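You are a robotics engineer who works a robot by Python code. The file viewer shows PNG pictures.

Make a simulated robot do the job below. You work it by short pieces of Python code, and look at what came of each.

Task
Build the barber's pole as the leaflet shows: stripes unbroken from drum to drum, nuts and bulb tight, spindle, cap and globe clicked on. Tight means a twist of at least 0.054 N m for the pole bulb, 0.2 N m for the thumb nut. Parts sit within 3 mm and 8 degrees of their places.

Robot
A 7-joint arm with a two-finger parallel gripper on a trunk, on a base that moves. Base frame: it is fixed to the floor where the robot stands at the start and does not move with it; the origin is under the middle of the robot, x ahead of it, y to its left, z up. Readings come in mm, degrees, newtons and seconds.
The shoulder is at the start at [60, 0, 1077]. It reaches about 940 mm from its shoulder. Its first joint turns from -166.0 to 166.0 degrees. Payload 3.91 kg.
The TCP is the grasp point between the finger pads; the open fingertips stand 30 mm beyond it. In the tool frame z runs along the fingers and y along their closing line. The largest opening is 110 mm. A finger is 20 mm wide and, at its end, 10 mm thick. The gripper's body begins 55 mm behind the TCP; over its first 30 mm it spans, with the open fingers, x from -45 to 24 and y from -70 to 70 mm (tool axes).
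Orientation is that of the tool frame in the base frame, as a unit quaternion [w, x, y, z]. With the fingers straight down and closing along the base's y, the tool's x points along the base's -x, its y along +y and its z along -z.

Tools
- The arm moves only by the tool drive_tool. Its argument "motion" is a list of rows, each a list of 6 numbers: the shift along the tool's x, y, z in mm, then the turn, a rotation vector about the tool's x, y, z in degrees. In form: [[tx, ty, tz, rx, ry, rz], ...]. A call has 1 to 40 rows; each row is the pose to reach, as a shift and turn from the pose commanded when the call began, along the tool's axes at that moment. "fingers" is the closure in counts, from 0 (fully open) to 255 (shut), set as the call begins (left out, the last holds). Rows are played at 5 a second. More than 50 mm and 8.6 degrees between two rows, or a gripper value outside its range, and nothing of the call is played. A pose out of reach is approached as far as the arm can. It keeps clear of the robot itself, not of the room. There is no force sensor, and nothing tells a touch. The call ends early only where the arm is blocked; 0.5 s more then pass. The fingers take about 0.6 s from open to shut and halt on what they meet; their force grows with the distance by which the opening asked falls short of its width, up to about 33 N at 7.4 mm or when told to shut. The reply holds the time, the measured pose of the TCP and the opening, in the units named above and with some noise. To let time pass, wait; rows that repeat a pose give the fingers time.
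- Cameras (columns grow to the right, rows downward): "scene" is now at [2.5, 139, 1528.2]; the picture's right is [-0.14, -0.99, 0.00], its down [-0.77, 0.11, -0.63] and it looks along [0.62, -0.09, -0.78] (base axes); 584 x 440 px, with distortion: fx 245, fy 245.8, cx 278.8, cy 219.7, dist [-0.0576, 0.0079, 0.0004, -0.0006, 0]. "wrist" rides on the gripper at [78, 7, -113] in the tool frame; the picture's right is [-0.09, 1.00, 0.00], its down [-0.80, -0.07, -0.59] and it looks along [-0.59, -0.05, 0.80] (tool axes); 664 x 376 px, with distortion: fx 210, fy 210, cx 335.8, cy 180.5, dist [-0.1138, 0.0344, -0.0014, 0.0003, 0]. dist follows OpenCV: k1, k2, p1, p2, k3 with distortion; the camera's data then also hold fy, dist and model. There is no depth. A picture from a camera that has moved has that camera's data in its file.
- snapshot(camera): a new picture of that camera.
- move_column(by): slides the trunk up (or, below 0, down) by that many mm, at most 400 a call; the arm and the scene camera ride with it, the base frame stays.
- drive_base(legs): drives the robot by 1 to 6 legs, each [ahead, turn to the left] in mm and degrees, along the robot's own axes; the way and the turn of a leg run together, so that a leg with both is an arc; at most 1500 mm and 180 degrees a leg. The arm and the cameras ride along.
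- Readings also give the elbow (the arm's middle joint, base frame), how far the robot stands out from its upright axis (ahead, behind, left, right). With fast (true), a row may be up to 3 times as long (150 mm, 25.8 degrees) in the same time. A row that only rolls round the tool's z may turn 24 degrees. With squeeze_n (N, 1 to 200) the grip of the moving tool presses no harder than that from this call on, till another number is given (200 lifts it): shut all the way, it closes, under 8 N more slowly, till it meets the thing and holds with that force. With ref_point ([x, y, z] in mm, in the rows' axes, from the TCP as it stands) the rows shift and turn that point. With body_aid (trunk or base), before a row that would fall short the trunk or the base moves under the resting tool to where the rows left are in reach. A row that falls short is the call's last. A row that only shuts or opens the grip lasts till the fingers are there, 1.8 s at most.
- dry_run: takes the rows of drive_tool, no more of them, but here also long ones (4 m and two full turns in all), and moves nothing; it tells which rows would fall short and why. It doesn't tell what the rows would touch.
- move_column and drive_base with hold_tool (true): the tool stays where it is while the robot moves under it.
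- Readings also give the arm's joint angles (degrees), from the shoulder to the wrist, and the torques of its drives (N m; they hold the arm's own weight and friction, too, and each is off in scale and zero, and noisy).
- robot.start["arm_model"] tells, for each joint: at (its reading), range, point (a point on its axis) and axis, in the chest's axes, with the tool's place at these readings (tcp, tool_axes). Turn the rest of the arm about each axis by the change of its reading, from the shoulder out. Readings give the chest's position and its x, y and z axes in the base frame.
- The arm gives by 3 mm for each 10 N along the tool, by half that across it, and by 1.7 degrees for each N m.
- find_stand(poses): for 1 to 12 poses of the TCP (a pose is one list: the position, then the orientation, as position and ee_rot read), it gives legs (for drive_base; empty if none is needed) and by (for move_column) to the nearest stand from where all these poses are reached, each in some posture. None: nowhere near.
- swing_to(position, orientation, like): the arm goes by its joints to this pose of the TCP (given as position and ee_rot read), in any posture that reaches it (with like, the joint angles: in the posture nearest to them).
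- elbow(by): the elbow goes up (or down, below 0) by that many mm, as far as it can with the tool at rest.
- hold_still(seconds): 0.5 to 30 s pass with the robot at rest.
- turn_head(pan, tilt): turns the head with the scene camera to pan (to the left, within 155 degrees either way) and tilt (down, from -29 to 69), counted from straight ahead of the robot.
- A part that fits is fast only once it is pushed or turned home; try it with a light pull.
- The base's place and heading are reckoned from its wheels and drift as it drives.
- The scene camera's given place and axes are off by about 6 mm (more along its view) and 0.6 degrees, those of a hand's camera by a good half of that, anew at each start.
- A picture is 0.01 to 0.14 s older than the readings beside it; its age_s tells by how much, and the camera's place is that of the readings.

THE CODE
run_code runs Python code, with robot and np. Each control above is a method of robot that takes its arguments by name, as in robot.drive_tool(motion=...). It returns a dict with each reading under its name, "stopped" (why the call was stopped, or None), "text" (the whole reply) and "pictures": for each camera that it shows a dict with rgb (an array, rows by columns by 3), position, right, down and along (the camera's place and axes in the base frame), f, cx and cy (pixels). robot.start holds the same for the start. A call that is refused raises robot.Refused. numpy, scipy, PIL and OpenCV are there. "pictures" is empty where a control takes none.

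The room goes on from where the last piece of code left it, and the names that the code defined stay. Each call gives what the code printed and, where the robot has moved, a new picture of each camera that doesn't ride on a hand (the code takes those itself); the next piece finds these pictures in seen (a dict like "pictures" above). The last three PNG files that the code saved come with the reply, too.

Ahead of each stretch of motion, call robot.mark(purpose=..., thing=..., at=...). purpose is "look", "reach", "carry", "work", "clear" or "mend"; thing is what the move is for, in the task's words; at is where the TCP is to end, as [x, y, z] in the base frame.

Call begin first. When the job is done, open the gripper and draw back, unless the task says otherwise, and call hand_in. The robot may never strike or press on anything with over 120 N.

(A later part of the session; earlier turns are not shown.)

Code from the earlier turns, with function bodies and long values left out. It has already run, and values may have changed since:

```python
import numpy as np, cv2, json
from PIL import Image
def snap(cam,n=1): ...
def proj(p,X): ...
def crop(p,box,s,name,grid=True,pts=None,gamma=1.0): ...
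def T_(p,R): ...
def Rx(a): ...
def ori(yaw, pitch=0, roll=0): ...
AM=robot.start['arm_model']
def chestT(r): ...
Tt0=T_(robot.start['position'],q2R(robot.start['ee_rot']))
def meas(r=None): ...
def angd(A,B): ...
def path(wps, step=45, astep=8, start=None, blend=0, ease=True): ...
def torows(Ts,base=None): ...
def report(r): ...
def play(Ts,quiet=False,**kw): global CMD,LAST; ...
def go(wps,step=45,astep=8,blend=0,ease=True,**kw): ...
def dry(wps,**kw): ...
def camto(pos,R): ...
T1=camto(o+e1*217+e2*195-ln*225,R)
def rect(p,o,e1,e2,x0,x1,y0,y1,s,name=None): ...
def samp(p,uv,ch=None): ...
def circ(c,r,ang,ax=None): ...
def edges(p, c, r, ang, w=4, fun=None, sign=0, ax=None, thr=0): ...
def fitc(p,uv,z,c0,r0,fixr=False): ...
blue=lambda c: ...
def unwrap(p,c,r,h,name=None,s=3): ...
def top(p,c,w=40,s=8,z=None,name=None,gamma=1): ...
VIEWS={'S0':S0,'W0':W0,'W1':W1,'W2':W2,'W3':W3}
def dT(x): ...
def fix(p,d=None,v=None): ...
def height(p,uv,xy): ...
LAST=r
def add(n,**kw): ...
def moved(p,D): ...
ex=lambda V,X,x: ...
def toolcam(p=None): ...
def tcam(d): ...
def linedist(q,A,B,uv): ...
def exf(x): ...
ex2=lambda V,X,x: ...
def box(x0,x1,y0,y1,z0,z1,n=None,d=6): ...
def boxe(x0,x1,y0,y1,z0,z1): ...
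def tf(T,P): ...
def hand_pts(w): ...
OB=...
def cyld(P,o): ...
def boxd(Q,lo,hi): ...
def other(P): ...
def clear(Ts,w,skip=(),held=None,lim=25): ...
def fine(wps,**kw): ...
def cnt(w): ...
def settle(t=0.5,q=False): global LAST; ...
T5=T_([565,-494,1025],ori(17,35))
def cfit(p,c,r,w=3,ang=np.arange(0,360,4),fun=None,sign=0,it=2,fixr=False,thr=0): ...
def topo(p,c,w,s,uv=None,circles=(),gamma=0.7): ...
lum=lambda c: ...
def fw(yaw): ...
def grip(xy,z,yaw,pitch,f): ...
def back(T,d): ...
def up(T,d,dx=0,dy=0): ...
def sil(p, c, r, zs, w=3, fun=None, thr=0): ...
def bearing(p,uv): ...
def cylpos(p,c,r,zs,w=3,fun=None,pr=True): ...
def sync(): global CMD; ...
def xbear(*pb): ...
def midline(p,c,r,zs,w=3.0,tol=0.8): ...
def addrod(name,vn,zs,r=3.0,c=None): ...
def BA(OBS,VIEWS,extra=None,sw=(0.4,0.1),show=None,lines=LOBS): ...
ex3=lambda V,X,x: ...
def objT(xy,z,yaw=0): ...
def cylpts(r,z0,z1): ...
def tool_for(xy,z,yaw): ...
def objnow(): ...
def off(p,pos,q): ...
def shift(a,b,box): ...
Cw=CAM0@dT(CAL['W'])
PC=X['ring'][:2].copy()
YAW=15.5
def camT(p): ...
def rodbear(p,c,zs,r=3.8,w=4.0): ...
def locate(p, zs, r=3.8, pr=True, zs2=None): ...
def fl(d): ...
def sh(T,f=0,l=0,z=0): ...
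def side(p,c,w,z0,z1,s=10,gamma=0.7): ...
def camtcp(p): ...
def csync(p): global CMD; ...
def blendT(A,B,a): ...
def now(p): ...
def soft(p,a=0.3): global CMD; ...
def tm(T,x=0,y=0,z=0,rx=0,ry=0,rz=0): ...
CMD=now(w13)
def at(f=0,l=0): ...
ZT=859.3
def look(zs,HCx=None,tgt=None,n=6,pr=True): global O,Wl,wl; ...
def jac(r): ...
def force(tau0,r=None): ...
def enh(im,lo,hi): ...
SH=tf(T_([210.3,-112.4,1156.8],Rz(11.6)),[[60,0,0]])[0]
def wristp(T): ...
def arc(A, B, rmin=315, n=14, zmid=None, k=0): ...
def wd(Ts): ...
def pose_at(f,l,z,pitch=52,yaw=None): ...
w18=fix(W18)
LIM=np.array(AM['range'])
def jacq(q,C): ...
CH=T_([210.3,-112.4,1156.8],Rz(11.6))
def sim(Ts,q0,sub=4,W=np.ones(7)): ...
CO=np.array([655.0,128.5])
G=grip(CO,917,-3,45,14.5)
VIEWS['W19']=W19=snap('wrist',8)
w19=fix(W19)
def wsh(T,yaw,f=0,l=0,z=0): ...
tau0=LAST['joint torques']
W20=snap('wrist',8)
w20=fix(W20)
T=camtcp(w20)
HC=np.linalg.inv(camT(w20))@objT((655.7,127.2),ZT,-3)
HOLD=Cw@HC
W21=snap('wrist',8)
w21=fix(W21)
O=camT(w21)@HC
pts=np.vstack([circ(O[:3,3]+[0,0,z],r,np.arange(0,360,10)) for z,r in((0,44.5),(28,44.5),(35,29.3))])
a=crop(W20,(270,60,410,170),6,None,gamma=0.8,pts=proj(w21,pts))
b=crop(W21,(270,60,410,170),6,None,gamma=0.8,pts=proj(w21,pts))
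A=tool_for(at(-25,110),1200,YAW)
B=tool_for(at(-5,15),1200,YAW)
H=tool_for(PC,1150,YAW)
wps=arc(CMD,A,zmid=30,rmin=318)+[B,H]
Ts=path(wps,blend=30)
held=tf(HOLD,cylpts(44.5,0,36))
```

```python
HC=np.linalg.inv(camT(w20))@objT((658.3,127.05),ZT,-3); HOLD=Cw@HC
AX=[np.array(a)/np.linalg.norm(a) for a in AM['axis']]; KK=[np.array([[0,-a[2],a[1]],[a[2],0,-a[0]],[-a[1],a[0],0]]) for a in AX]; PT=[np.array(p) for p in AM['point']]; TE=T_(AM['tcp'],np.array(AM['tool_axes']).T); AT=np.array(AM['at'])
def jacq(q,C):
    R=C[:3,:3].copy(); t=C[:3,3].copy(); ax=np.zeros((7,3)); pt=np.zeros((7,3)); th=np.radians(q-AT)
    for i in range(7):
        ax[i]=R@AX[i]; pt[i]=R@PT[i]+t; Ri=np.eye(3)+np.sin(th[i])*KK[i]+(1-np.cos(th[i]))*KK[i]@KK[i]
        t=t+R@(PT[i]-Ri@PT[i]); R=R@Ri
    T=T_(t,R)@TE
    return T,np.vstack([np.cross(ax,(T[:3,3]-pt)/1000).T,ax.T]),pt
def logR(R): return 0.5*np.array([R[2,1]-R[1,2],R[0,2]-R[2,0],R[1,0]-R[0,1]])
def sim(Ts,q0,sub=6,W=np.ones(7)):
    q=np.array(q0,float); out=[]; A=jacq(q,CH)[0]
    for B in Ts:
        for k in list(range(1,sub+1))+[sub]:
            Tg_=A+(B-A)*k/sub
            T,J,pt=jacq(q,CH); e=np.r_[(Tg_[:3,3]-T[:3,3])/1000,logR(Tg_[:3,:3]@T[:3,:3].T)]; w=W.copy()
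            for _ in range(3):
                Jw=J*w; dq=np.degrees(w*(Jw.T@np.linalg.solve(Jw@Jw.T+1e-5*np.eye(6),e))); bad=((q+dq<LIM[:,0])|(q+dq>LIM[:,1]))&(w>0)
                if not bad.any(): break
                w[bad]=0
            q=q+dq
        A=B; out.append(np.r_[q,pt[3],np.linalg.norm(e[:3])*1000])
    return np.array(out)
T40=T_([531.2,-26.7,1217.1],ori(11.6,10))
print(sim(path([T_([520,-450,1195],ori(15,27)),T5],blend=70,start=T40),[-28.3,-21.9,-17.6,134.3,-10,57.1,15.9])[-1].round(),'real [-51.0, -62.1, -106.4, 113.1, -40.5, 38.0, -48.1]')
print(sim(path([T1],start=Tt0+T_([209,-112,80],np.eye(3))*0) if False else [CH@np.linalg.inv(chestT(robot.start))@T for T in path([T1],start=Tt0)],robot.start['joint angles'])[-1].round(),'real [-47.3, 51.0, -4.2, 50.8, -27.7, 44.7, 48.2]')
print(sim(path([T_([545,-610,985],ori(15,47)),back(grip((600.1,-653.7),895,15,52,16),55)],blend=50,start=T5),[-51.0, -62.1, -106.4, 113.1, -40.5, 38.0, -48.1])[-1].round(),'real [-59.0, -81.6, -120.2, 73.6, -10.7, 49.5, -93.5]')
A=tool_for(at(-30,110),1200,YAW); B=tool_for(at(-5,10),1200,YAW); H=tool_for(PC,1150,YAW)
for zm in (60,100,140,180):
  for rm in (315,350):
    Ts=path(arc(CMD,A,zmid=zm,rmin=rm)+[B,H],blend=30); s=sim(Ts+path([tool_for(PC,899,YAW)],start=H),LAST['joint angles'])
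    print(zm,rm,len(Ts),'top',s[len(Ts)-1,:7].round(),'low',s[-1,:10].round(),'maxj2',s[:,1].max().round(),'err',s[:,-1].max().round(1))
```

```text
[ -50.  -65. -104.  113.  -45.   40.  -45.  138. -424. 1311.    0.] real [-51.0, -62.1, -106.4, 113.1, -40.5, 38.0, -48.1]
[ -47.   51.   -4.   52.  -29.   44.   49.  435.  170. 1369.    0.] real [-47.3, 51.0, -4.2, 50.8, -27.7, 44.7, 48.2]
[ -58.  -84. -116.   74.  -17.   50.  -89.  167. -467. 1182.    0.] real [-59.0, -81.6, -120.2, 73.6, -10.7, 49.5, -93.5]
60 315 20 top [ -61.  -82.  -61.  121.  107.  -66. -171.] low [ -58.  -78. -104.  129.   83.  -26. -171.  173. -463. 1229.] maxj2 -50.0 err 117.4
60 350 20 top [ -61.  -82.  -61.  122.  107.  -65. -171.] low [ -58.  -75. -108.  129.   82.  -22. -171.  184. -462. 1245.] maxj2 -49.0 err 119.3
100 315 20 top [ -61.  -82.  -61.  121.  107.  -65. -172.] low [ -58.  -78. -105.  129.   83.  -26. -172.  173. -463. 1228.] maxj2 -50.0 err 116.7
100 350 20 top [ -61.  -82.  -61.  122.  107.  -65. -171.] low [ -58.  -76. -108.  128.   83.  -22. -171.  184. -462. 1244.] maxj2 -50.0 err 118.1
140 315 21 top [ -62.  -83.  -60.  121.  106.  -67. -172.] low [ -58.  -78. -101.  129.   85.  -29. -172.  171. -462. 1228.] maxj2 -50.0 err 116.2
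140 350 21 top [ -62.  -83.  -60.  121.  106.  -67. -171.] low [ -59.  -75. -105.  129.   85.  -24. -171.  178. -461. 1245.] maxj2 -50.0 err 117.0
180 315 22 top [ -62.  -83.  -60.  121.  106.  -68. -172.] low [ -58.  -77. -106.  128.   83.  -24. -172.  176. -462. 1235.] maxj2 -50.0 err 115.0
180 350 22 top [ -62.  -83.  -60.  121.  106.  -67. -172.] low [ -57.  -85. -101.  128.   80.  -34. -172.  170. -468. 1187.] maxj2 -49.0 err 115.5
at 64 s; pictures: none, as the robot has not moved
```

```python
def wpose(az,r,dz,R): 
    a=np.radians(az+11.6); return T_(SH+[r*np.cos(a),r*np.sin(a),dz]+205*R[:,2],R)
def wcyl(T):
    a=wristp(T)-SH; return np.degrees(np.arctan2(a[1],a[0]))-11.6,np.hypot(a[0],a[1]),a[2]
print(wcyl(CMD),wcyl(A),wcyl(H))
q0=LAST['joint angles']
def show(tag,Ts,ext,q0):
    s=sim(Ts+ext,q0); L=sum(np.linalg.norm(a[:3,3]-b[:3,3]) for a,b in zip(Ts[1:],Ts[:-1]))
    print(tag,'L %.0f'%L,'end',s[len(Ts)-1,:7].round(),'ext',s[-1,:10].round(),'j2 %.0f..%.0f'%(s[:,1].min(),s[:,1].max()),'j4max %.0f'%s[:,3].max(),'err %.1f'%s[:,-1].max()); return s
ext=path([tool_for(PC,899,YAW)],start=H)
for dz in (150,220,300):
  for az in (35,15):
    for yw in (-3,15,35):
        R=ori(yw,45); M=wpose(az,np.sqrt(max(318**2-dz**2,150**2)),dz,R)
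        Ts=path(arc(CMD,M,rmin=315,n=8)+arc(M,A,rmin=315,n=8)+[B,H],blend=30); show((dz,az,yw),Ts,ext,q0)
```

```text
(np.float64(35.22234213141658), np.float64(326.55474783142284), np.float64(-26.95970679474499)) (np.float64(-75.01152575780846), np.float64(343.93782643218555), np.float64(244.40780417366113)) (np.float64(-73.97449757655369), np.float64(457.72898686347946), np.float64(194.40780417366113))
(150, 35, -3) L 848 end [ -62.  -84.  -59.  122.  106.  -68. -171.] ext [ -58.  -77. -101.  130.   85.  -29. -171.  172. -462. 1233.] j2 -84..-49 j4max 141 err 119.5
(150, 35, 15) L 880 end [ -62.  -84.  -59.  121.  106.  -68. -172.] ext [ -58.  -77. -106.  128.   83.  -24. -172.  176. -462. 1236.] j2 -84..-50 j4max 141 err 115.3
(150, 35, 35) L 936 end [ -62.  -84.  -59.  121.  106.  -68. -172.] ext [ -57.  -79. -102.  129.   84.  -29. -172.  167. -463. 1221.] j2 -84..-51 j4max 141 err 114.0
(150, 15, -3) L 781 end [ -62.  -84.  -59.  121.  106.  -68. -172.] ext [ -59.  -76. -106.  128.   83.  -24. -172.  173. -462. 1235.] j2 -84..-49 j4max 141 err 115.9
(150, 15, 15) L 796 end [ -62.  -82.  -60.  122.  106.  -66. -171.] ext [ -58.  -78. -103.  129.   84.  -27. -171.  171. -462. 1229.] j2 -82..-50 j4max 141 err 118.3
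(150, 15, 35) L 824 end [ -62.  -83.  -60.  121.  106.  -67. -171.] ext [ -59.  -75. -105.  129.   85.  -24. -171.  178. -461. 1246.] j2 -83..-51 j4max 141 err 117.1
(220, 35, -3) L 883 end [ -62.  -84.  -59.  122.  106.  -68. -170.] ext [ -58.  -75. -106.  129.   83.  -23. -170.  175. -461. 1242.] j2 -84..-48 j4max 141 err 120.2
(220, 35, 15) L 913 end [ -62.  -84.  -59.  121.  106.  -68. -171.] ext [ -58.  -76. -107.  129.   83.  -23. -171.  183. -463. 1241.] j2 -84..-49 j4max 141 err 116.5
(220, 35, 35) L 960 end [ -62.  -84.  -59.  121.  106.  -68. -171.] ext [ -58.  -78. -101.  129.   85.  -29. -171.  171. -462. 1230.] j2 -84..-50 j4max 141 err 117.5
(220, 15, -3) L 811 end [ -62.  -84.  -59.  121.  106.  -68. -171.] ext [ -58.  -78. -101.  130.   85.  -29. -171.  171. -462. 1231.] j2 -84..-49 j4max 141 err 118.4
(220, 15, 15) L 831 end [ -62.  -84.  -59.  121.  106.  -68. -171.] ext [ -60.  -75. -107.  127.   84.  -22. -171.  173. -468. 1191.] j2 -84..-50 j4max 141 err 117.1
(220, 15, 35) L 864 end [ -62.  -84.  -59.  121.  106.  -68. -172.] ext [ -57.  -79. -102.  129.   84.  -28. -172.  170. -463. 1223.] j2 -84..-50 j4max 141 err 114.9
(300, 35, -3) L 950 end [ -62.  -84.  -59.  122.  106.  -68. -171.] ext [ -58.  -77. -101.  130.   85.  -29. -171.  172. -462. 1232.] j2 -84..-48 j4max 141 err 118.9
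(300, 35, 15) L 970 end [ -62.  -84.  -59.  121.  106.  -68. -172.] ext [ -59.  -76. -106.  128.   83.  -24. -172.  173. -462. 1235.] j2 -84..-49 j4max 142 err 115.9
(300, 35, 35) L 1017 end [ -62.  -84.  -59.  121.  106.  -68. -171.] ext [ -58.  -78. -101.  129.   85.  -29. -171.  171. -462. 1230.] j2 -84..-50 j4max 142 err 117.9
(300, 15, -3) L 881 end [ -62.  -84.  -59.  121.  106.  -68. -171.] ext [ -60.  -75. -107.  127.   84.  -22. -171.  173. -468. 1190.] j2 -84..-49 j4max 141 err 117.6
(300, 15, 15) L 907 end [ -62.  -84.  -59.  121.  106.  -68. -171.] ext [ -58.  -78. -101.  129.   85.  -29. -171.  171. -462. 1230.] j2 -84..-49 j4max 141 err 117.6
(300, 15, 35) L 940 end [ -62.  -84.  -59.  121.  106.  -68. -172.] ext [ -57.  -79. -102.  129.   84.  -29. -172.  167. -463. 1221.] j2 -84..-50 j4max 142 err 114.4
at 64 s; pictures: none, as the robot has not moved
```

```python
def swivel(q,by):
    q=np.array(q,float); T0,J,pt=jacq(q,CH); z0=pt[3,2]; n_prev=None
    for i in range(600):
        T,J,pt=jacq(q,CH); n=np.linalg.svd(J)[2][-1]
        g=(jacq(q+0.05*n,CH)[2][3,2]-pt[3,2])/0.05
        if (pt[3,2]-z0)*np.sign(by)>=abs(by) or abs(g)<0.03: break
        e=np.r_[(T0[:3,3]-T[:3,3])/1000,logR(T0[:3,:3]@T[:3,:3].T)]
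        qn=q+n*np.sign(g*by)*0.7+np.degrees(np.linalg.pinv(J,1e-3)@e)
        if ((qn<LIM[:,0])|(qn>LIM[:,1])).any(): break
        q=qn
    return q,pt[3]
for az,dz in((0,150),(-15,180),(-15,230),(-30,220)):
    M=wpose(az,np.sqrt(322**2-dz**2),dz,ori(6,45))
    P1=path(arc(CMD,M,rmin=318,n=8),blend=30); s=sim(P1,q0)
    for by in (50,90,200):
        q,el=swivel(s[-1,:7],by); P2=path(arc(M,A,rmin=318,n=6)+[B,H],blend=30,start=M)
        print(az,dz,by,s[-1].round(),'->',q.round(),el.round()); show('      ',P2,ext,q)
```

```text
0 150 50 [-101.  -50.  -74.  140.   79.  -58.  -92.  410. -350. 1409.    0.] -> [-96. -38. -76. 140.  81. -45. -89.] [ 374. -308. 1460.]
       L 516 end [ -62.  -82.  -60.  122.  106.  -66. -171.] ext [ -58.  -77. -104.  129.   83.  -26. -171.  173. -462. 1231.] j2 -82..-40 j4max 139 err 119.4
0 150 90 [-101.  -50.  -74.  140.   79.  -58.  -92.  410. -350. 1409.    0.] -> [-91. -27. -78. 140.  82. -33. -86.] [ 341. -252. 1500.]
       L 516 end [ -62.  -82.  -61.  122.  106.  -66. -171.] ext [ -58.  -77. -104.  129.   83.  -26. -171.  173. -462. 1231.] j2 -82..-29 j4max 139 err 119.1
0 150 200 [-101.  -50.  -74.  140.   79.  -58.  -92.  410. -350. 1409.    0.] -> [-52.  -4. -50. 140.  73.  -8. -70.] [ 293. -117. 1538.]
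       L 516 end [ -58.  -29. -117.  107.   24.   45.  -85.] ext [ -67.  -58. -130.  114.   15.   17. -100.  233. -434. 1339.] j2 -58..-5 j4max 139 err 4.0
-15 180 50 [ -83.  -53.  -65.  140.   88.  -53. -109.  325. -391. 1398.    0.] -> [ -76.  -42.  -66.  140.   91.  -40. -109.] [ 293. -346. 1448.]
       L 427 end [ -62.  -83.  -60.  121.  106.  -67. -172.] ext [ -58.  -78. -101.  129.   85.  -29. -172.  171. -462. 1228.] j2 -83..-45 j4max 139 err 116.1
-15 180 90 [ -83.  -53.  -65.  140.   88.  -53. -109.  325. -391. 1398.    0.] -> [ -68.  -32.  -65.  140.   96.  -28. -110.] [ 269. -289. 1489.]
       L 427 end [ -62.  -83.  -60.  121.  107.  -67. -172.] ext [ -58.  -78. -104.  129.   83.  -27. -172.  172. -463. 1226.] j2 -83..-35 j4max 139 err 115.6
-15 180 200 [ -83.  -53.  -65.  140.   88.  -53. -109.  325. -391. 1398.    0.] -> [ -25.  -11.  -36.  140.  164.   -5. -172.] [ 246. -145. 1535.]
       L 427 end [ -62.  -83.  -60.  121.  107.  -66. -172.] ext [ -59.  -75. -105.  128.   85.  -24. -172.  178. -461. 1243.] j2 -83..-14 j4max 139 err 115.4
-15 230 50 [ -80.  -59.  -50.  140.   98.  -65. -114.  307. -412. 1374.    0.] -> [ -70.  -49.  -50.  140.  104.  -51. -117.] [ 258. -373. 1425.]
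       L 411 end [ -62.  -84.  -59.  121.  106.  -68. -171.] ext [ -58.  -76. -107.  129.   83.  -23. -171.  183. -463. 1242.] j2 -84..-52 j4max 139 err 117.2
-15 230 90 [ -80.  -59.  -50.  140.   98.  -65. -114.  307. -412. 1374.    0.] -> [ -59.  -40.  -48.  140.  111.  -39. -122.] [ 221. -321. 1465.]
       L 411 end [ -62.  -84.  -59.  121.  106.  -68. -171.] ext [ -60.  -75. -107.  127.   84.  -22. -171.  173. -468. 1192.] j2 -84..-43 j4max 139 err 116.8
-15 230 200 [ -80.  -59.  -50.  140.   98.  -65. -114.  307. -412. 1374.    0.] -> [ -12.  -22.  -21.  140.  164.  -17. -171.] [ 172. -158. 1522.]
       L 411 end [ -62.  -83.  -60.  121.  107.  -66. -172.] ext [ -59.  -75. -105.  128.   85.  -24. -172.  178. -461. 1243.] j2 -83..-22 j4max 139 err 158.6
-30 220 50 [ -67.  -60.  -53.  140.  101.  -56. -126.  238. -418. 1366.    0.] -> [ -59.  -50.  -54.  140.  107.  -44. -130.] [ 204. -372. 1417.]
       L 346 end [ -61.  -81.  -61.  122.  107.  -64. -171.] ext [ -58.  -77. -104.  129.   84.  -26. -171.  172. -462. 1231.] j2 -81..-53 j4max 138 err 119.4
-30 220 90 [ -67.  -60.  -53.  140.  101.  -56. -126.  238. -418. 1366.    0.] -> [ -49.  -41.  -52.  140.  116.  -33. -137.] [ 182. -320. 1457.]
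       L 346 end [ -62.  -83.  -60.  121.  106.  -67. -172.] ext [ -57.  -86. -101.  128.   79.  -34. -172.  170. -468. 1191.] j2 -86..-45 j4max 138 err 115.0
-30 220 200 [ -67.  -60.  -53.  140.  101.  -56. -126.  238. -418. 1366.    0.] -> [ -26.  -27.  -42.  140.  153.  -17. -172.] [ 168. -212. 1508.]
       L 346 end [ -62.  -83.  -60.  121.  106.  -67. -172.] ext [ -59.  -76. -106.  128.   83.  -24. -172.  173. -462. 1234.] j2 -83..-30 j4max 138 err 115.2
at 64 s; pictures: none, as the robot has not moved
```

```python
def ik(T,q0):
    q=np.array(q0,float); A0=jacq(q,CH)[0]; return sim(path([T],start=A0,ease=False)+[T],q)[-1,:7]
def jpath(q0,q1,n=20): 
    r=[jacq(np.array(q0)+(np.array(q1)-np.array(q0))*t,CH) for t in np.linspace(0,1,n+1)]; return [a[0] for a in r],np.array([a[2][3] for a in r])
def tilt(T): return np.degrees(np.arccos(np.clip((T@HOLD)[2,2],-1,1)))
A=tool_for(at(-50,60),1215,YAW)
for qs in ([-39.1,-31.6,-103.6,115.2,20.9,44.3,-88.2],[-58,-29,-117,107,24,45,-85],[-70,-25,-130,115,40,45,-100]):
    q1=ik(A,qs); Tj,El=jpath(q0,q1); print(q1.round()); clear(Tj,71,held=held,skip=('table',),lim=60)
    print(np.array([np.r_[T[:3,3],tilt(T),e] for T,e in zip(Tj,El)]).round()[::2].astype(int))
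    show('then',path([B,H],start=A,blend=30),ext,q1)
```

```text
[-27. -22. -91. 113.  26.  53. -84.]
clear 21 {('held', 'globe'): (51.9, 1), ('finger', 'globe'): (57.9, 1), ('held', 'station'): (-1.2, 3), ('finger', 'glass'): (37.1, 3), ('finger', 'station'): (42.8, 3), ('held', 'glass'): (30.8, 3), ('held', 'sign'): (25.5, 8), ('finger', 'sign'): (57.9, 8), ('held', 'rod1'): (32.0, 18)}
[[ 637  132  987    0  613 -132 1319]
 [ 697   98 1009    7  585 -203 1345]
 [ 750   49 1042   13  542 -263 1369]
 [ 790  -14 1080   17  488 -307 1392]
 [ 811  -85 1121   20  427 -334 1414]
 [ 811 -160 1161   20  366 -345 1434]
 [ 791 -233 1197   19  308 -338 1453]
 [ 752 -298 1225   16  258 -319 1470]
 [ 698 -353 1246   12  220 -289 1485]
 [ 632 -395 1261    6  195 -253 1499]
 [ 557 -423 1272    0  183 -216 1510]]
then L 92 end [ -54.  -32. -111.  107.   17.   43.  -79.] ext [ -66.  -59. -127.  114.    7.   16.  -92.  224. -438. 1330.] j2 -59..-23 j4max 115 err 0.2
[ -29.  -12. -100.  113.   37.   59.  -94.]
clear 21 {('held', 'globe'): (55.3, 1), ('finger', 'globe'): (59.5, 1), ('held', 'station'): (-4.7, 3), ('finger', 'glass'): (43.5, 3), ('finger', 'station'): (37.2, 3), ('held', 'glass'): (39.8, 3), ('held', 'sign'): (38.5, 8), ('held', 'rod1'): (23.0, 17)}
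[[ 637  132  987    0  613 -132 1319]
 [ 696   93 1006    6  583 -201 1349]
 [ 747   40 1034   10  539 -257 1378]
 [ 785  -25 1069   13  484 -296 1404]
 [ 804  -99 1106   15  425 -318 1429]
 [ 803 -174 1144   15  366 -323 1452]
 [ 782 -246 1179   13  314 -311 1472]
 [ 744 -310 1210   11  272 -287 1490]
 [ 691 -362 1235    8  242 -255 1505]
 [ 627 -400 1255    4  228 -220 1517]
 [ 557 -423 1272    0  227 -187 1527]]
then L 92 end [ -57.  -29. -116.  107.   24.   45.  -85.] ext [ -67.  -58. -129.  114.   15.   17.  -99.  232. -434. 1338.] j2 -58..-16 j4max 115 err 0.2
[ -54.   -5. -130.  113.   46.   65. -102.]
clear 21 {('held', 'globe'): (59.1, 0), ('finger', 'globe'): (59.1, 1), ('held', 'station'): (-15.9, 4), ('finger', 'station'): (21.0, 4), ('held', 'glass'): (51.0, 3), ('finger', 'glass'): (52.6, 3), ('held', 'sign'): (57.9, 8), ('body', 'rod1'): (46.2, 16), ('cam', 'rod1'): (54.5, 15), ('wrist', 'rod1'): (56.5, 15), ('finger', 'rod1'): (48.7, 18), ('held', 'rod1'): (9.4, 17), ('held', 'spindle'): (43.5, 18)}
[[ 637  132  987    0  613 -132 1319]
 [ 690   92  993    4  586 -188 1352]
 [ 736   39 1006    6  547 -233 1383]
 [ 771  -25 1027    8  501 -265 1412]
 [ 791  -96 1054    9  451 -283 1438]
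 [ 793 -171 1086    8  401 -288 1462]
 [ 776 -245 1121    7  356 -279 1483]
 [ 740 -311 1158    6  318 -259 1501]
 [ 689 -365 1196    4  290 -231 1515]
 [ 626 -403 1234    2  275 -197 1526]
 [ 557 -423 1272    0  272 -163 1534]]
then L 92 end [ -67.  -23. -131.  107.   36.   49.  -94.] ext [ -71.  -54. -135.  114.   33.   19. -115.  254. -425. 1357.] j2 -54..-9 j4max 115 err 0.1
at 64 s; pictures: none, as the robot has not moved
```

```python
A=tool_for(at(-30,110),1200,YAW)
def good(s,n): return s[:,-1].max()<3 and s[n-1,5]>0
for az,dz in((15,100),(15,170),(5,130),(5,190),(-10,170)):
  for pit in (45,38,32):
    M=wpose(az,np.sqrt(322**2-dz**2),dz,ori(2,pit))
    P1=path(arc(CMD,M,rmin=318,n=8),blend=30); s=sim(P1,q0,sub=4); res=[]
    P2=path(arc(M,A,rmin=318,n=6)+[B,H],blend=30,start=M)
    for by in (0,40,80,110,200):
        q,el=swivel(s[-1,:7],by) if by else (s[-1,:7],s[-1,7:10]); s2=sim(P2,q,sub=4); res.append((by,int(el[2]),good(s2,len(P2)),s2[-1,[0,1,2,4,5,6]].round().astype(int).tolist() if good(s2,len(P2)) else ''))
    print(az,dz,pit,s[-1,:7].round(),res)
```

```text
15 100 45 [-123.  -50.  -87.  140.   71.  -68.  -72.] [(0, 1404, np.False_, ''), (40, 1444, np.False_, ''), (80, 1484, np.False_, ''), (110, 1514, np.True_, [-53, -34, -108, 14, 43, -77]), (200, 1528, np.True_, [-49, -55, -88, -26, 45, -44])]
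15 100 38 [-123.  -52.  -86.  140.   78.  -68.  -75.] [(0, 1394, np.False_, ''), (40, 1434, np.False_, ''), (80, 1475, np.False_, ''), (110, 1505, np.False_, ''), (200, 1528, np.False_, '')]
15 100 32 [-123.  -53.  -85.  140.   84.  -68.  -78.] [(0, 1385, np.False_, ''), (40, 1426, np.False_, ''), (80, 1466, np.False_, ''), (110, 1496, np.False_, ''), (200, 1528, np.False_, '')]
15 170 45 [-112.  -50.  -68.  140.   84.  -72.  -82.] [(0, 1413, np.False_, ''), (40, 1453, np.False_, ''), (80, 1494, np.False_, ''), (110, 1523, np.False_, ''), (200, 1538, np.False_, '')]
15 170 38 [-113.  -52.  -68.  140.   91.  -73.  -84.] [(0, 1404, np.False_, ''), (40, 1445, np.False_, ''), (80, 1485, np.False_, ''), (110, 1514, np.False_, ''), (200, 1538, np.False_, '')]
15 170 32 [-114.  -53.  -68.  140.   97.  -75.  -85.] [(0, 1395, np.False_, ''), (40, 1435, np.False_, ''), (80, 1476, np.False_, ''), (110, 1506, np.False_, ''), (200, 1538, np.False_, '')]
5 130 45 [-108.  -49.  -79.  140.   75.  -62.  -83.] [(0, 1411, np.False_, ''), (40, 1451, np.False_, ''), (80, 1492, np.False_, ''), (110, 1522, np.False_, ''), (200, 1535, np.False_, '')]
5 130 38 [-109.  -51.  -79.  140.   83.  -63.  -87.] [(0, 1402, np.False_, ''), (40, 1443, np.False_, ''), (80, 1483, np.False_, ''), (110, 1512, np.False_, ''), (200, 1535, np.False_, '')]
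5 130 32 [-109.  -53.  -78.  140.   89.  -65.  -90.] [(0, 1393, np.False_, ''), (40, 1433, np.False_, ''), (80, 1475, np.False_, ''), (110, 1503, np.False_, ''), (200, 1535, np.False_, '')]
5 190 45 [-100.  -52.  -63.  140.   87.  -69.  -91.] [(0, 1405, np.False_, ''), (40, 1446, np.False_, ''), (80, 1486, np.False_, ''), (110, 1515, np.False_, ''), (200, 1536, np.False_, '')]
5 190 38 [-101.  -53.  -62.  140.   94.  -71.  -94.] [(0, 1397, np.False_, ''), (40, 1437, np.False_, ''), (80, 1478, np.False_, ''), (110, 1507, np.False_, ''), (200, 1536, np.False_, '')]
5 190 32 [-102.  -55.  -62.  140.  100.  -73.  -95.] [(0, 1389, np.False_, ''), (40, 1430, np.False_, ''), (80, 1470, np.False_, ''), (110, 1500, np.False_, ''), (200, 1536, np.False_, '')]
-10 170 45 [ -88.  -51.  -68.  140.   84.  -56. -100.] [(0, 1405, np.False_, ''), (40, 1446, np.False_, ''), (80, 1485, np.False_, ''), (110, 1516, np.False_, ''), (200, 1537, np.False_, '')]
-10 170 38 [ -89.  -53.  -68.  140.   92.  -60. -104.] [(0, 1396, np.False_, ''), (40, 1436, np.False_, ''), (80, 1476, np.False_, ''), (110, 1506, np.False_, ''), (200, 1538, np.False_, '')]
-10 170 32 [ -90.  -55.  -67.  140.   97.  -64. -107.] [(0, 1387, np.False_, ''), (40, 1428, np.False_, ''), (80, 1467, np.False_, ''), (110, 1497, np.False_, ''), (200, 1537, np.False_, '')]
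at 64 s; pictures: none, as the robot has not moved
```

```python
for az,dz in((15,40),(15,80),(0,40),(0,80),(-15,40),(-15,90)):
    M=wpose(az,np.sqrt(320**2-dz**2),dz,ori(2,45))
    P1=path(arc(CMD,M,rmin=318,n=8),blend=30); s=sim(P1,q0,sub=4); res=[]
    P2=path(arc(M,A,rmin=318,n=6)+[B,H],blend=30,start=M)
    print(az,dz,M[:3,3].round(),s[-1,:10].round())
    for by in (60,80,100,120,200):
        q,el=swivel(s[-1,:7],by); s2=sim(P2+ext,q,sub=4); print('    ',by,q.round(),int(el[2]),'err %.0f'%s2[:,-1].max(),s2[len(P2)-1,:7].round(),s2[-1,:7].round())
```

```text
15 40 [ 698.   47. 1052.] [-131.  -53. -100.  140.   60.  -68.  -64.  537. -260. 1378.]
     60 [-136.  -40. -110.  140.   59.  -56.  -56.] 1439 err 1 [ -56.  -30. -115.  107.   22.   44.  -83.] [ -67.  -58. -129.  114.   12.   16.  -97.]
     80 [-139.  -35. -115.  140.   59.  -51.  -52.] 1458 err 0 [ -54.  -33. -109.  107.   15.   43.  -78.] [ -65.  -60. -127.  114.    4.   16.  -90.]
     100 [-145.  -29. -123.  140.   57.  -45.  -47.] 1478 err 0 [ -51.  -39. -102.  107.    4.   42.  -68.] [ -63.  -62. -124.  114.   -8.   16.  -79.]
     120 [-160.  -22. -141.  140.   53.  -36.  -38.] 1498 err 1 [-49. -51. -91. 107. -19.  43. -50.] [ -60.  -68. -117.  114.  -33.   19.  -57.]
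     200 [-164.  -21. -146.  140.   52.  -35.  -36.] 1500 err 1 [-49. -53. -89. 107. -23.  45. -46.] [ -59.  -70. -116.  114.  -39.   20.  -52.]
15 80 [ 691.   43. 1092.] [-126.  -51.  -91.  140.   67.  -68.  -69.  510. -273. 1397.]
     60 [-127.  -37.  -99.  140.   68.  -54.  -63.] 1458 err 119 [ -61.  -82.  -61.  122.  107.  -65. -171.] [ -58.  -84. -102.  128.   79.  -32. -171.]
     80 [-129.  -31. -104.  140.   67.  -48.  -60.] 1478 err 0 [ -65.  -24. -128.  107.   33.   48.  -93.] [ -70.  -55. -134.  114.   29.   18. -112.]
     100 [-134.  -24. -111.  140.   67.  -41.  -56.] 1497 err 1 [ -54.  -33. -109.  107.   15.   43.  -78.] [ -65.  -60. -127.  114.    4.   16.  -90.]
     120 [-151.  -15. -132.  140.   63.  -31.  -47.] 1517 err 0 [-49. -46. -95. 107.  -9.  42. -57.] [ -61.  -65. -120.  114.  -23.   17.  -66.]
     200 [-164.  -12. -146.  140.   60.  -27.  -43.] 1521 err 1 [-49. -53. -89. 107. -23.  44. -46.] [ -59.  -70. -116.  114.  -39.   20.  -52.]
0 40 [ 725.  -31. 1052.] [-116.  -52. -101.  140.   55.  -57.  -72.  484. -317. 1387.]
     60 [-122.  -38. -112.  140.   52.  -45.  -60.] 1447 err 1 [ -54.  -32. -111.  107.   17.   43.  -79.] [ -66.  -59. -127.  114.    7.   16.  -92.]
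     80 [-126.  -33. -118.  140.   49.  -40.  -54.] 1467 err 0 [ -52.  -36. -106.  107.    9.   42.  -73.] [ -64.  -61. -125.  114.   -2.   16.  -84.]
     100 [-135.  -26. -129.  140.   43.  -34.  -44.] 1487 err 0 [-50. -43. -98. 107.  -4.  42. -61.] [ -62.  -64. -121.  114.  -18.   17.  -71.]
     120 [-150.  -21. -147.  140.   34.  -28.  -31.] 1501 err 1 [-49. -55. -87. 107. -27.  45. -43.] [ -58.  -71. -114.  114.  -43.   21.  -49.]
     200 [-150.  -21. -147.  140.   34.  -28.  -31.] 1501 err 1 [-49. -55. -87. 107. -27.  45. -43.] [ -58.  -71. -114.  114.  -43.   21.  -49.]
0 80 [ 717.  -33. 1092.] [-111.  -49.  -92.  140.   64.  -56.  -77.  455. -325. 1404.]
     60 [-113.  -35. -101.  140.   62.  -43.  -68.] 1464 err 1 [ -63.  -25. -125.  107.   32.   47.  -91.] [ -69.  -56. -133.  114.   26.   18. -109.]
     80 [-116.  -29. -106.  140.   60.  -37.  -63.] 1484 err 1 [ -55.  -31. -112.  107.   19.   44.  -81.] [ -66.  -59. -128.  114.    9.   16.  -94.]
     100 [-122.  -22. -115.  140.   55.  -30.  -55.] 1504 err 0 [ -52.  -36. -105.  107.    9.   42.  -73.] [ -64.  -61. -125.  114.   -2.   16.  -84.]
     120 [-149.  -12. -147.  140.   39.  -20.  -34.] 1521 err 1 [-49. -56. -87. 107. -28.  46. -42.] [ -58.  -71. -114.  114.  -45.   22.  -47.]
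     200 [-149.  -12. -147.  140.   39.  -20.  -34.] 1521 err 1 [-49. -56. -87. 107. -28.  46. -42.] [ -58.  -71. -114.  114.  -45.   22.  -47.]
-15 40 [ 731. -114. 1052.] [-102.  -49. -103.  140.   51.  -45.  -78.  420. -355. 1398.]
     60 [-109.  -35. -115.  140.   41.  -33.  -60.] 1458 err 0 [ -53.  -35. -107.  107.   11.   42.  -75.] [ -65.  -61. -126.  114.   -0.   16.  -86.]
     80 [-115.  -29. -123.  140.   33.  -29.  -49.] 1478 err 0 [ -50.  -41. -100.  107.   -0.   42.  -65.] [ -63.  -63. -123.  114.  -13.   16.  -75.]
     100 [-130.  -22. -142.  140.   17.  -24.  -28.] 1498 err 1 [-49. -55. -88. 107. -26.  45. -44.] [ -58.  -71. -115.  114.  -42.   21.  -49.]
     120 [-135.  -21. -147.  140.   13.  -24.  -22.] 1501 err 1 [-49. -60. -84. 107. -34.  48. -38.] [ -57.  -74. -111.  114.  -51.   24.  -42.]
     200 [-135.  -21. -147.  140.   13.  -24.  -22.] 1501 err 1 [-49. -60. -84. 107. -34.  48. -38.] [ -57.  -74. -111.  114.  -51.   24.  -42.]
-15 90 [ 720. -113. 1102.] [ -94.  -47.  -91.  140.   64.  -44.  -87.  380. -357. 1417.]
     60 [-96. -32. -99. 140.  58. -29. -74.] 1477 err 1 [ -56.  -30. -114.  107.   21.   44.  -83.] [ -66.  -59. -129.  114.   11.   16.  -96.]
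     80 [ -99.  -25. -105.  140.   51.  -24.  -65.] 1497 err 0 [ -54.  -33. -109.  107.   15.   43.  -78.] [ -65.  -60. -127.  114.    4.   16.  -90.]
     100 [-110.  -16. -120.  140.   32.  -17.  -42.] 1517 err 0 [-50. -43. -98. 107.  -4.  42. -62.] [ -62.  -64. -122.  114.  -17.   17.  -71.]
     120 [-134.  -10. -147.  140.    5.  -14.  -12.] 1525 err 1 [-51. -66. -79. 107. -43.  52. -30.] [ -55.  -80. -106.  114.  -63.   30.  -34.]
     200 [-134.  -10. -147.  140.    5.  -14.  -12.] 1525 err 1 [-51. -66. -79. 107. -43.  52. -30.] [ -55.  -80. -106.  114.  -63.   30.  -34.]
at 64 s; pictures: none, as the robot has not moved
```

```python
M=wpose(-15,np.sqrt(320**2-55**2),55,ori(4,45))
P1=path(arc(CMD,M,rmin=318,n=8,zmid=15),blend=30); clear(P1,71,held=held,skip=('table',),lim=40)
play(P1)
q=LAST['joint angles']; P2=path(arc(M,A,rmin=318,n=6,zmid=25)+[B,H],blend=30,start=M)
for by in (0,30,50,70,90):
    qq,el=swivel(q,by) if by else (np.array(q),LAST['elbow']); s2=sim(P2+ext,qq,sub=4); print('    ',by,qq.round(),int(el[2]),'err %.0f'%s2[:,-1].max(),s2[len(P2)-1,:7].round(),s2[-1,:7].round())
```

```text
clear 8 {('held', 'station'): (18.6, 2)}
t 66.3 pos [ 728.5 -109.8 1066.9] err [ 0.14 -0.88  0.06] aerr [ 0.06 -0.07 -0.25] grip 70.9 stopped None
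  q [-99.3, -50.8, -97.6, 140.2, 55.5, -45.2, -83.9] tau [-0.74, 13.24, 7.94, -4.71, -0.76, -0.26, 0.16] chest [210.3, -112.7, 1156.4] elbow [411.1, -366.1, 1394.3]
     0 [-99. -51. -98. 140.  56. -45. -84.] 1394 err 119 [ -61.  -80.  -62.  122.  108.  -63. -172.] [ -59.  -75. -108.  128.   83.  -22. -172.]
     30 [-101.  -44. -102.  140.   53.  -39.  -78.] 1423 err 1 [ -62.  -25. -123.  107.   30.   46.  -90.] [ -69.  -56. -132.  114.   24.   17. -107.]
     50 [-103.  -39. -105.  140.   50.  -35.  -72.] 1444 err 1 [ -56.  -31. -113.  107.   20.   44.  -82.] [ -66.  -59. -128.  114.   10.   16.  -95.]
     70 [-105.  -34. -110.  140.   45.  -31.  -65.] 1463 err 1 [ -54.  -33. -109.  107.   15.   43.  -78.] [ -65.  -60. -127.  114.    4.   16.  -90.]
     90 [-110.  -28. -118.  140.   38.  -26.  -54.] 1483 err 0 [ -51.  -38. -103.  107.    5.   42.  -70.] [ -64.  -62. -124.  114.   -7.   16.  -80.]
at 66 s; pictures: scene
```

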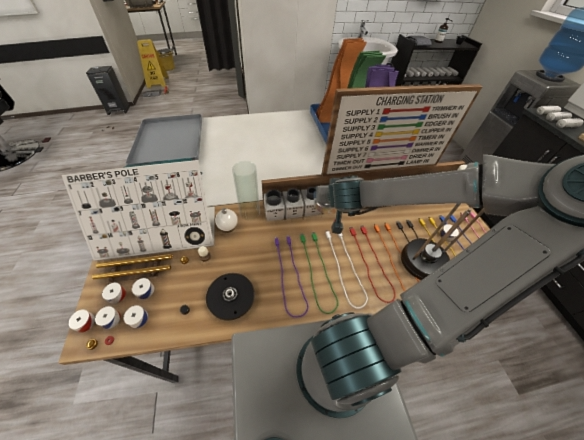

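```python
LAST=robot.elbow(by=65); report(LAST)
A=tool_for(at(-25,110),1205,YAW); B=tool_for(at(0,0),1210,YAW); H=tool_for(PC,1145,YAW)
P2=path(arc(CMD,A,rmin=318,n=6,zmid=25)+[B,H],blend=22,step=40)
s2=sim(P2+ext,LAST['joint angles'],sub=4); print(s2[:,-1].max(),s2[len(P2)-1].round()); o=clear(P2,71,held=held,skip=('table',),lim=30)
assert s2[:,-1].max()<4 and min(v[0] for v in o.values())>7
play(P2+[P2[-1]],quiet=True); settle()
d,z=look(np.arange(1075,1155,1.2))
crop(Wl,(230,0,450,200),6,'a.png',gamma=0.8)
```

```text
t 67.3 pos [ 729.7 -108.9 1067.8] err [1.34 0.02 0.96] aerr [ 0.   -0.07 -0.4 ] grip 70.9 stopped None
  q [-104.3, -35.8, -108.4, 140.2, 47.0, -32.2, -67.5] tau [-0.5, 11.97, 5.78, -5.78, -0.43, -0.4, 0.11] chest [210.3, -112.1, 1155.9] elbow [403.6, -292.8, 1456.7]
0.4446991385692543 [ -54.  -33. -111.  107.   16.   42.  -79.  213. -314. 1468.    0.]
clear 15 {('held', 'rod1'): (9.7, 13), ('held', 'rod2'): (9.8, 14), ('finger', 'rod1'): (9.0, 14), ('finger', 'rod2'): (9.7, 14)}
t 71.3 pos [ 623.9 -469.  1200.6] err [ 2.29 -1.52 -1.15] aerr [ 0.02 -0.12 -0.03] grip 70.8 stopped None
  q [-54.3, -33.6, -109.9, 107.0, 15.0, 42.0, -78.0] tau [-0.43, 13.56, 6.93, -7.73, 0.62, -0.25, 0.09] chest [211.1, -113.5, 1157.0] elbow [212.9, -318.7, 1471.3]
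camera shift [-1.64 -0.44] [(48, np.float64(0.25), np.float64(7.9)), (35, np.float64(0.32), np.float64(7.7))]
object off (fwd,left) [ 1.7  -1.72] z 1144.23 tilt [ 0.02 -0.09] yaw 15.45
at 71 s; pictures: scene, a.png
```

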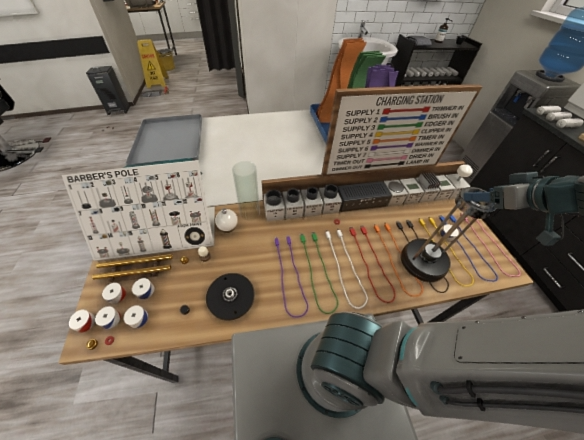

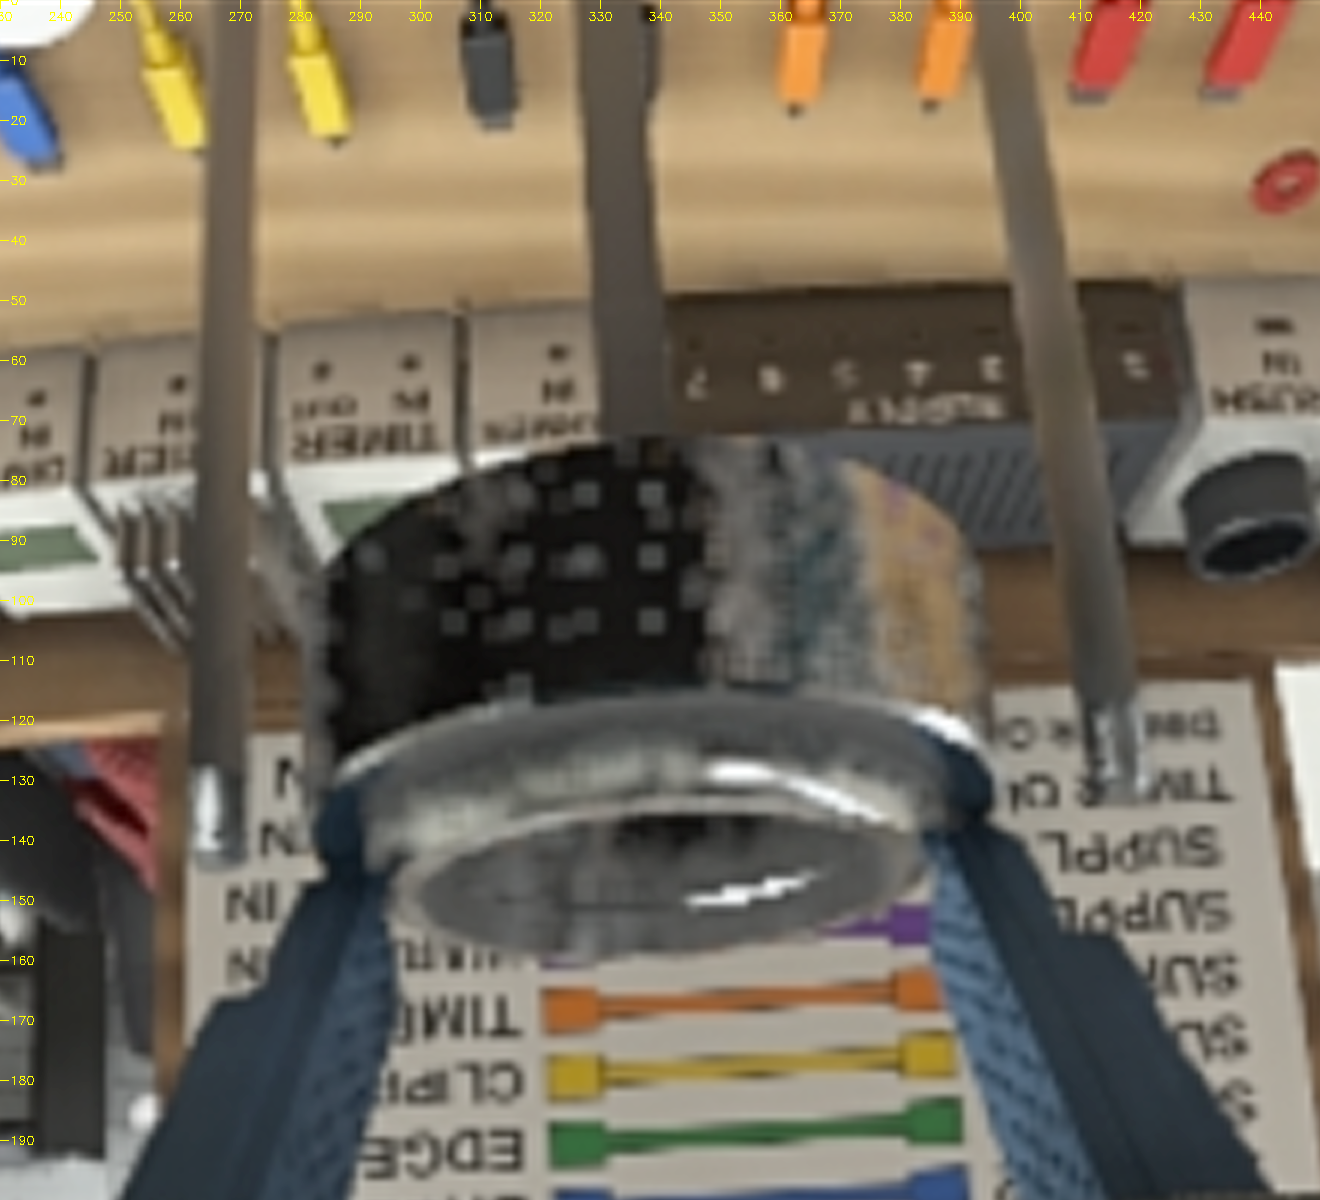

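```python
soft(wl,0.4)
Ts=path([tool_for(PC,944,YAW)],step=30); clear(Ts,71,skip=('table',),lim=20)
play(Ts,quiet=True); settle()
d,z=look(np.arange(903,975,1.2))
pts=np.vstack([circ(O[:3,3]+[0,0,zz],r,np.arange(0,360,10)) for zz,r in((0,44.2),(28,44.2),(35,29.8))]+[circ([*PC,899.2],28.3,np.arange(0,360,10))])
crop(Wl,(230,0,450,200),6,'a.png',gamma=0.8,pts=proj(wl,pts))
```

```text
clear 8 {('finger', 'rod1'): (7.3, 1), ('finger', 'rod2'): (7.3, 1), ('body', 'rod1'): (18.9, 3), ('body', 'rod2'): (19.3, 3), ('body', 'spindle'): (16.2, 5)}
t 73.8 pos [ 622.7 -467.  1000.2] err [ 1.09  0.48 -0.55] aerr [-0.09 -0.13 -0.07] grip 70.8 stopped None
  q [-63.5, -54.4, -123.4, 115.2, 5.7, 19.4, -87.2] tau [-0.38, 18.63, 8.59, -4.3, 0.32, -0.11, 0.13] chest [211.1, -113.5, 1156.8] elbow [217.7, -418.6, 1362.4]
camera shift [ 0.19 -0.99] [(47, np.float64(0.14), np.float64(7.6)), (43, np.float64(0.21), np.float64(7.9))]
object off (fwd,left) [1.21 0.56] z 942.92 tilt [-0.04  0.01] yaw 15.54
at 74 s; pictures: scene, a.png
```

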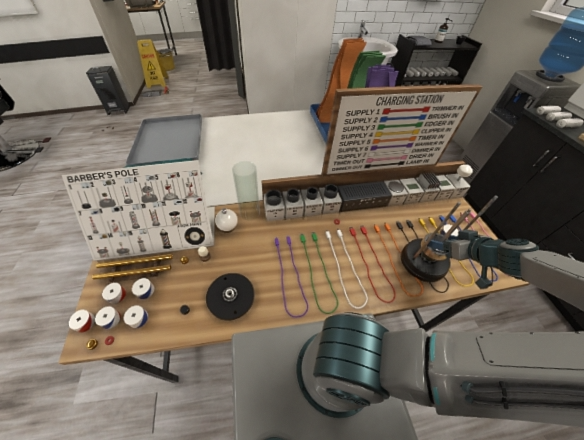

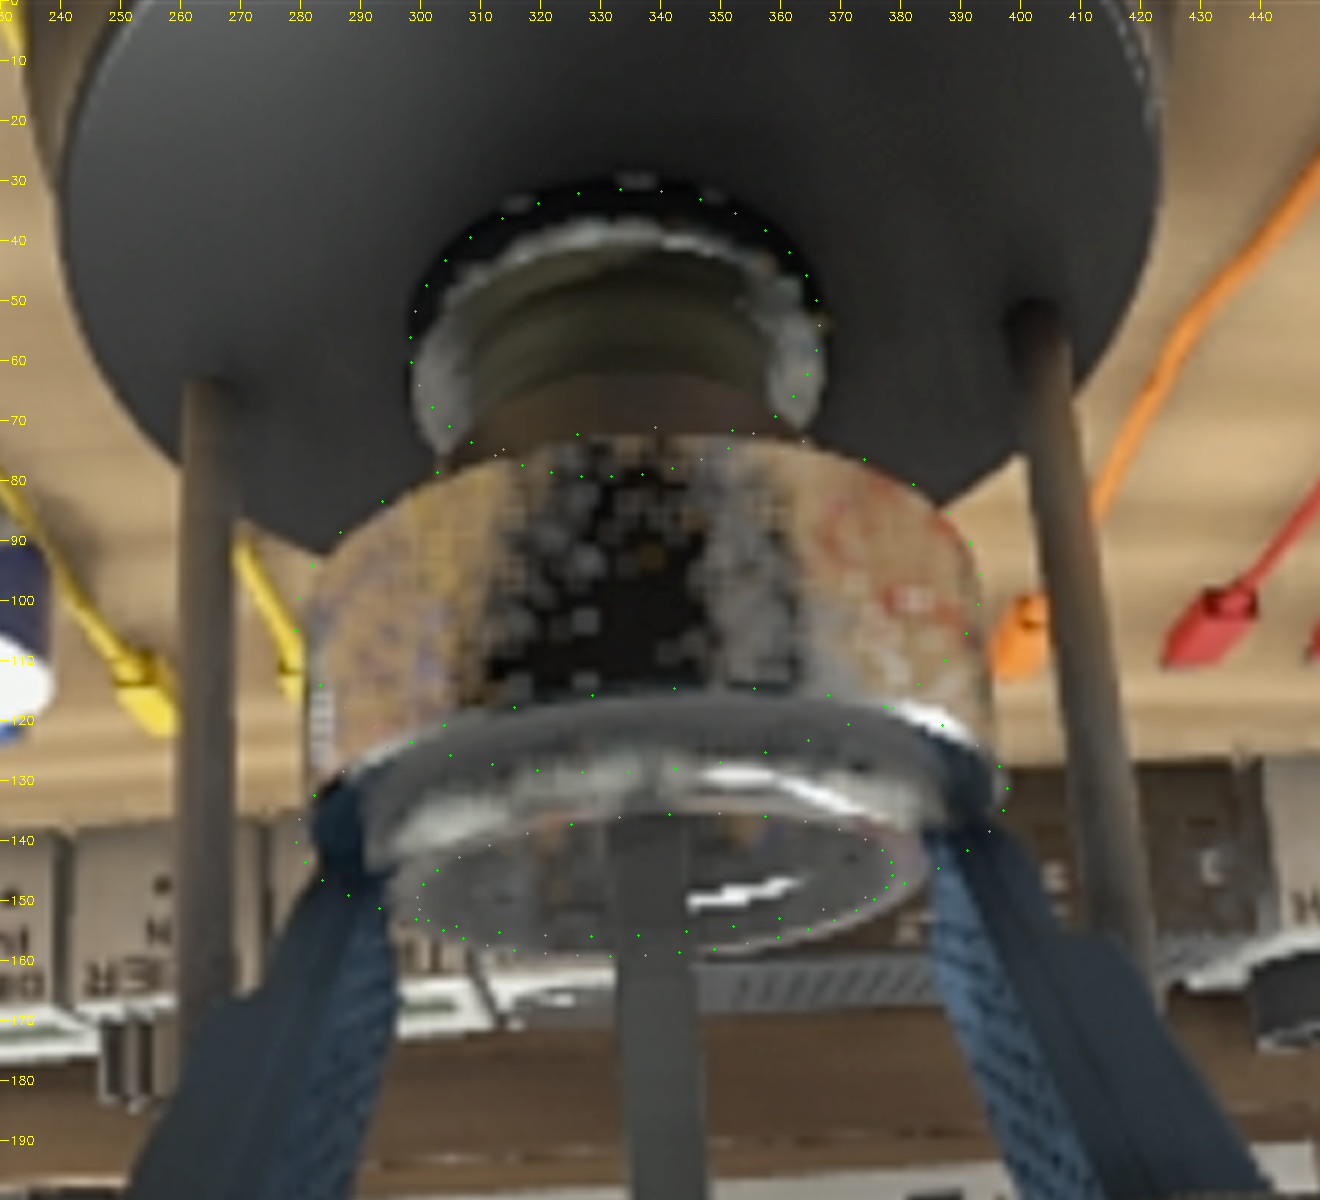

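```python
tau0=LAST['joint torques']; C0=CMD.copy()
play([sh(C0,-1.2,-0.5,-6),sh(C0,-1.2,-0.5,-16),sh(C0,-1.2,-0.5,-26),sh(C0,-1.2,-0.5,-33)],quiet=True); settle(); print(force(tau0))
d,z=look(np.arange(903,945,1.0))
```

```text
t 75.5 pos [ 620.1 -466.9  967.6] err [-0.49  1.38 -0.15] aerr [ 0.02 -0.12 -0.03] grip 70.8 stopped None
  q [-64.3, -58.5, -125.5, 114.8, 3.6, 16.9, -88.6] tau [-0.15, 19.26, 9.03, -3.7, 0.27, -0.11, 0.15] chest [211.1, -113.5, 1156.8] elbow [215.7, -434.1, 1339.5]
[-1.    1.03  1.97]
camera shift [-1.19 -0.78] [(36, np.float64(0.11), np.float64(7.5)), (39, np.float64(0.17), np.float64(7.4))]
object off (fwd,left) [-1.93  0.32] z 910.77 tilt [ 0.05 -0.01] yaw 15.43
at 75 s; pictures: scene
```

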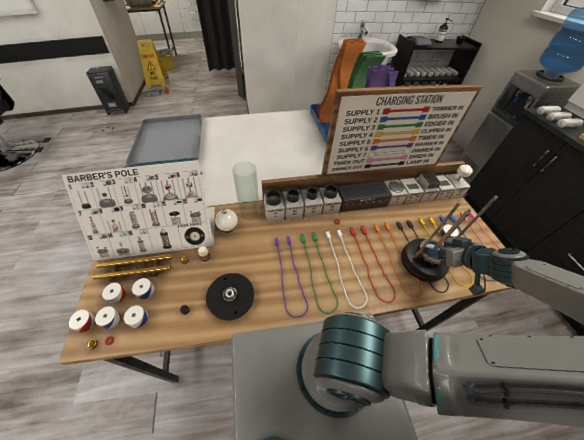

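```python
tau0=LAST['joint torques']; C0=CMD.copy()
play([sh(C0,1.5,-0.3,-3),sh(C0,1.5,-0.3,-8),sh(C0,1.5,-0.3,-12)],quiet=True); settle(); print(force(tau0))
d,z=look(np.arange(903,935,0.8))
pts=np.vstack([circ([*PC,899.3+zz],r,np.arange(0,360,10)) for zz,r in((0,43.8),(35,29.8))])
crop(Wl,(230,30,450,200),6,'a.png',gamma=0.7,pts=proj(wl,pts))
```

```text
t 77.0 pos [ 621.1 -468.1  955.7] err [-1.02  0.07 -0.05] aerr [ 0.04 -0.27 -0.02] grip 70.8 stopped None
  q [-65.4, -59.5, -127.0, 114.4, 6.0, 16.1, -91.7] tau [0.34, 19.06, 7.87, -3.3, 0.15, -0.01, 0.1] chest [210.1, -115.1, 1156.5] elbow [222.1, -436.6, 1327.8]
[-1.63  0.61 -1.32]
camera shift [-0.11 -0.17] [(35, np.float64(0.16), np.float64(7.6)), (32, np.float64(0.2), np.float64(7.8))]
object off (fwd,left) [-0.24 -0.49] z 899.64 tilt [-0.01  0.02] yaw 15.50
at 77 s; pictures: scene, a.png
```

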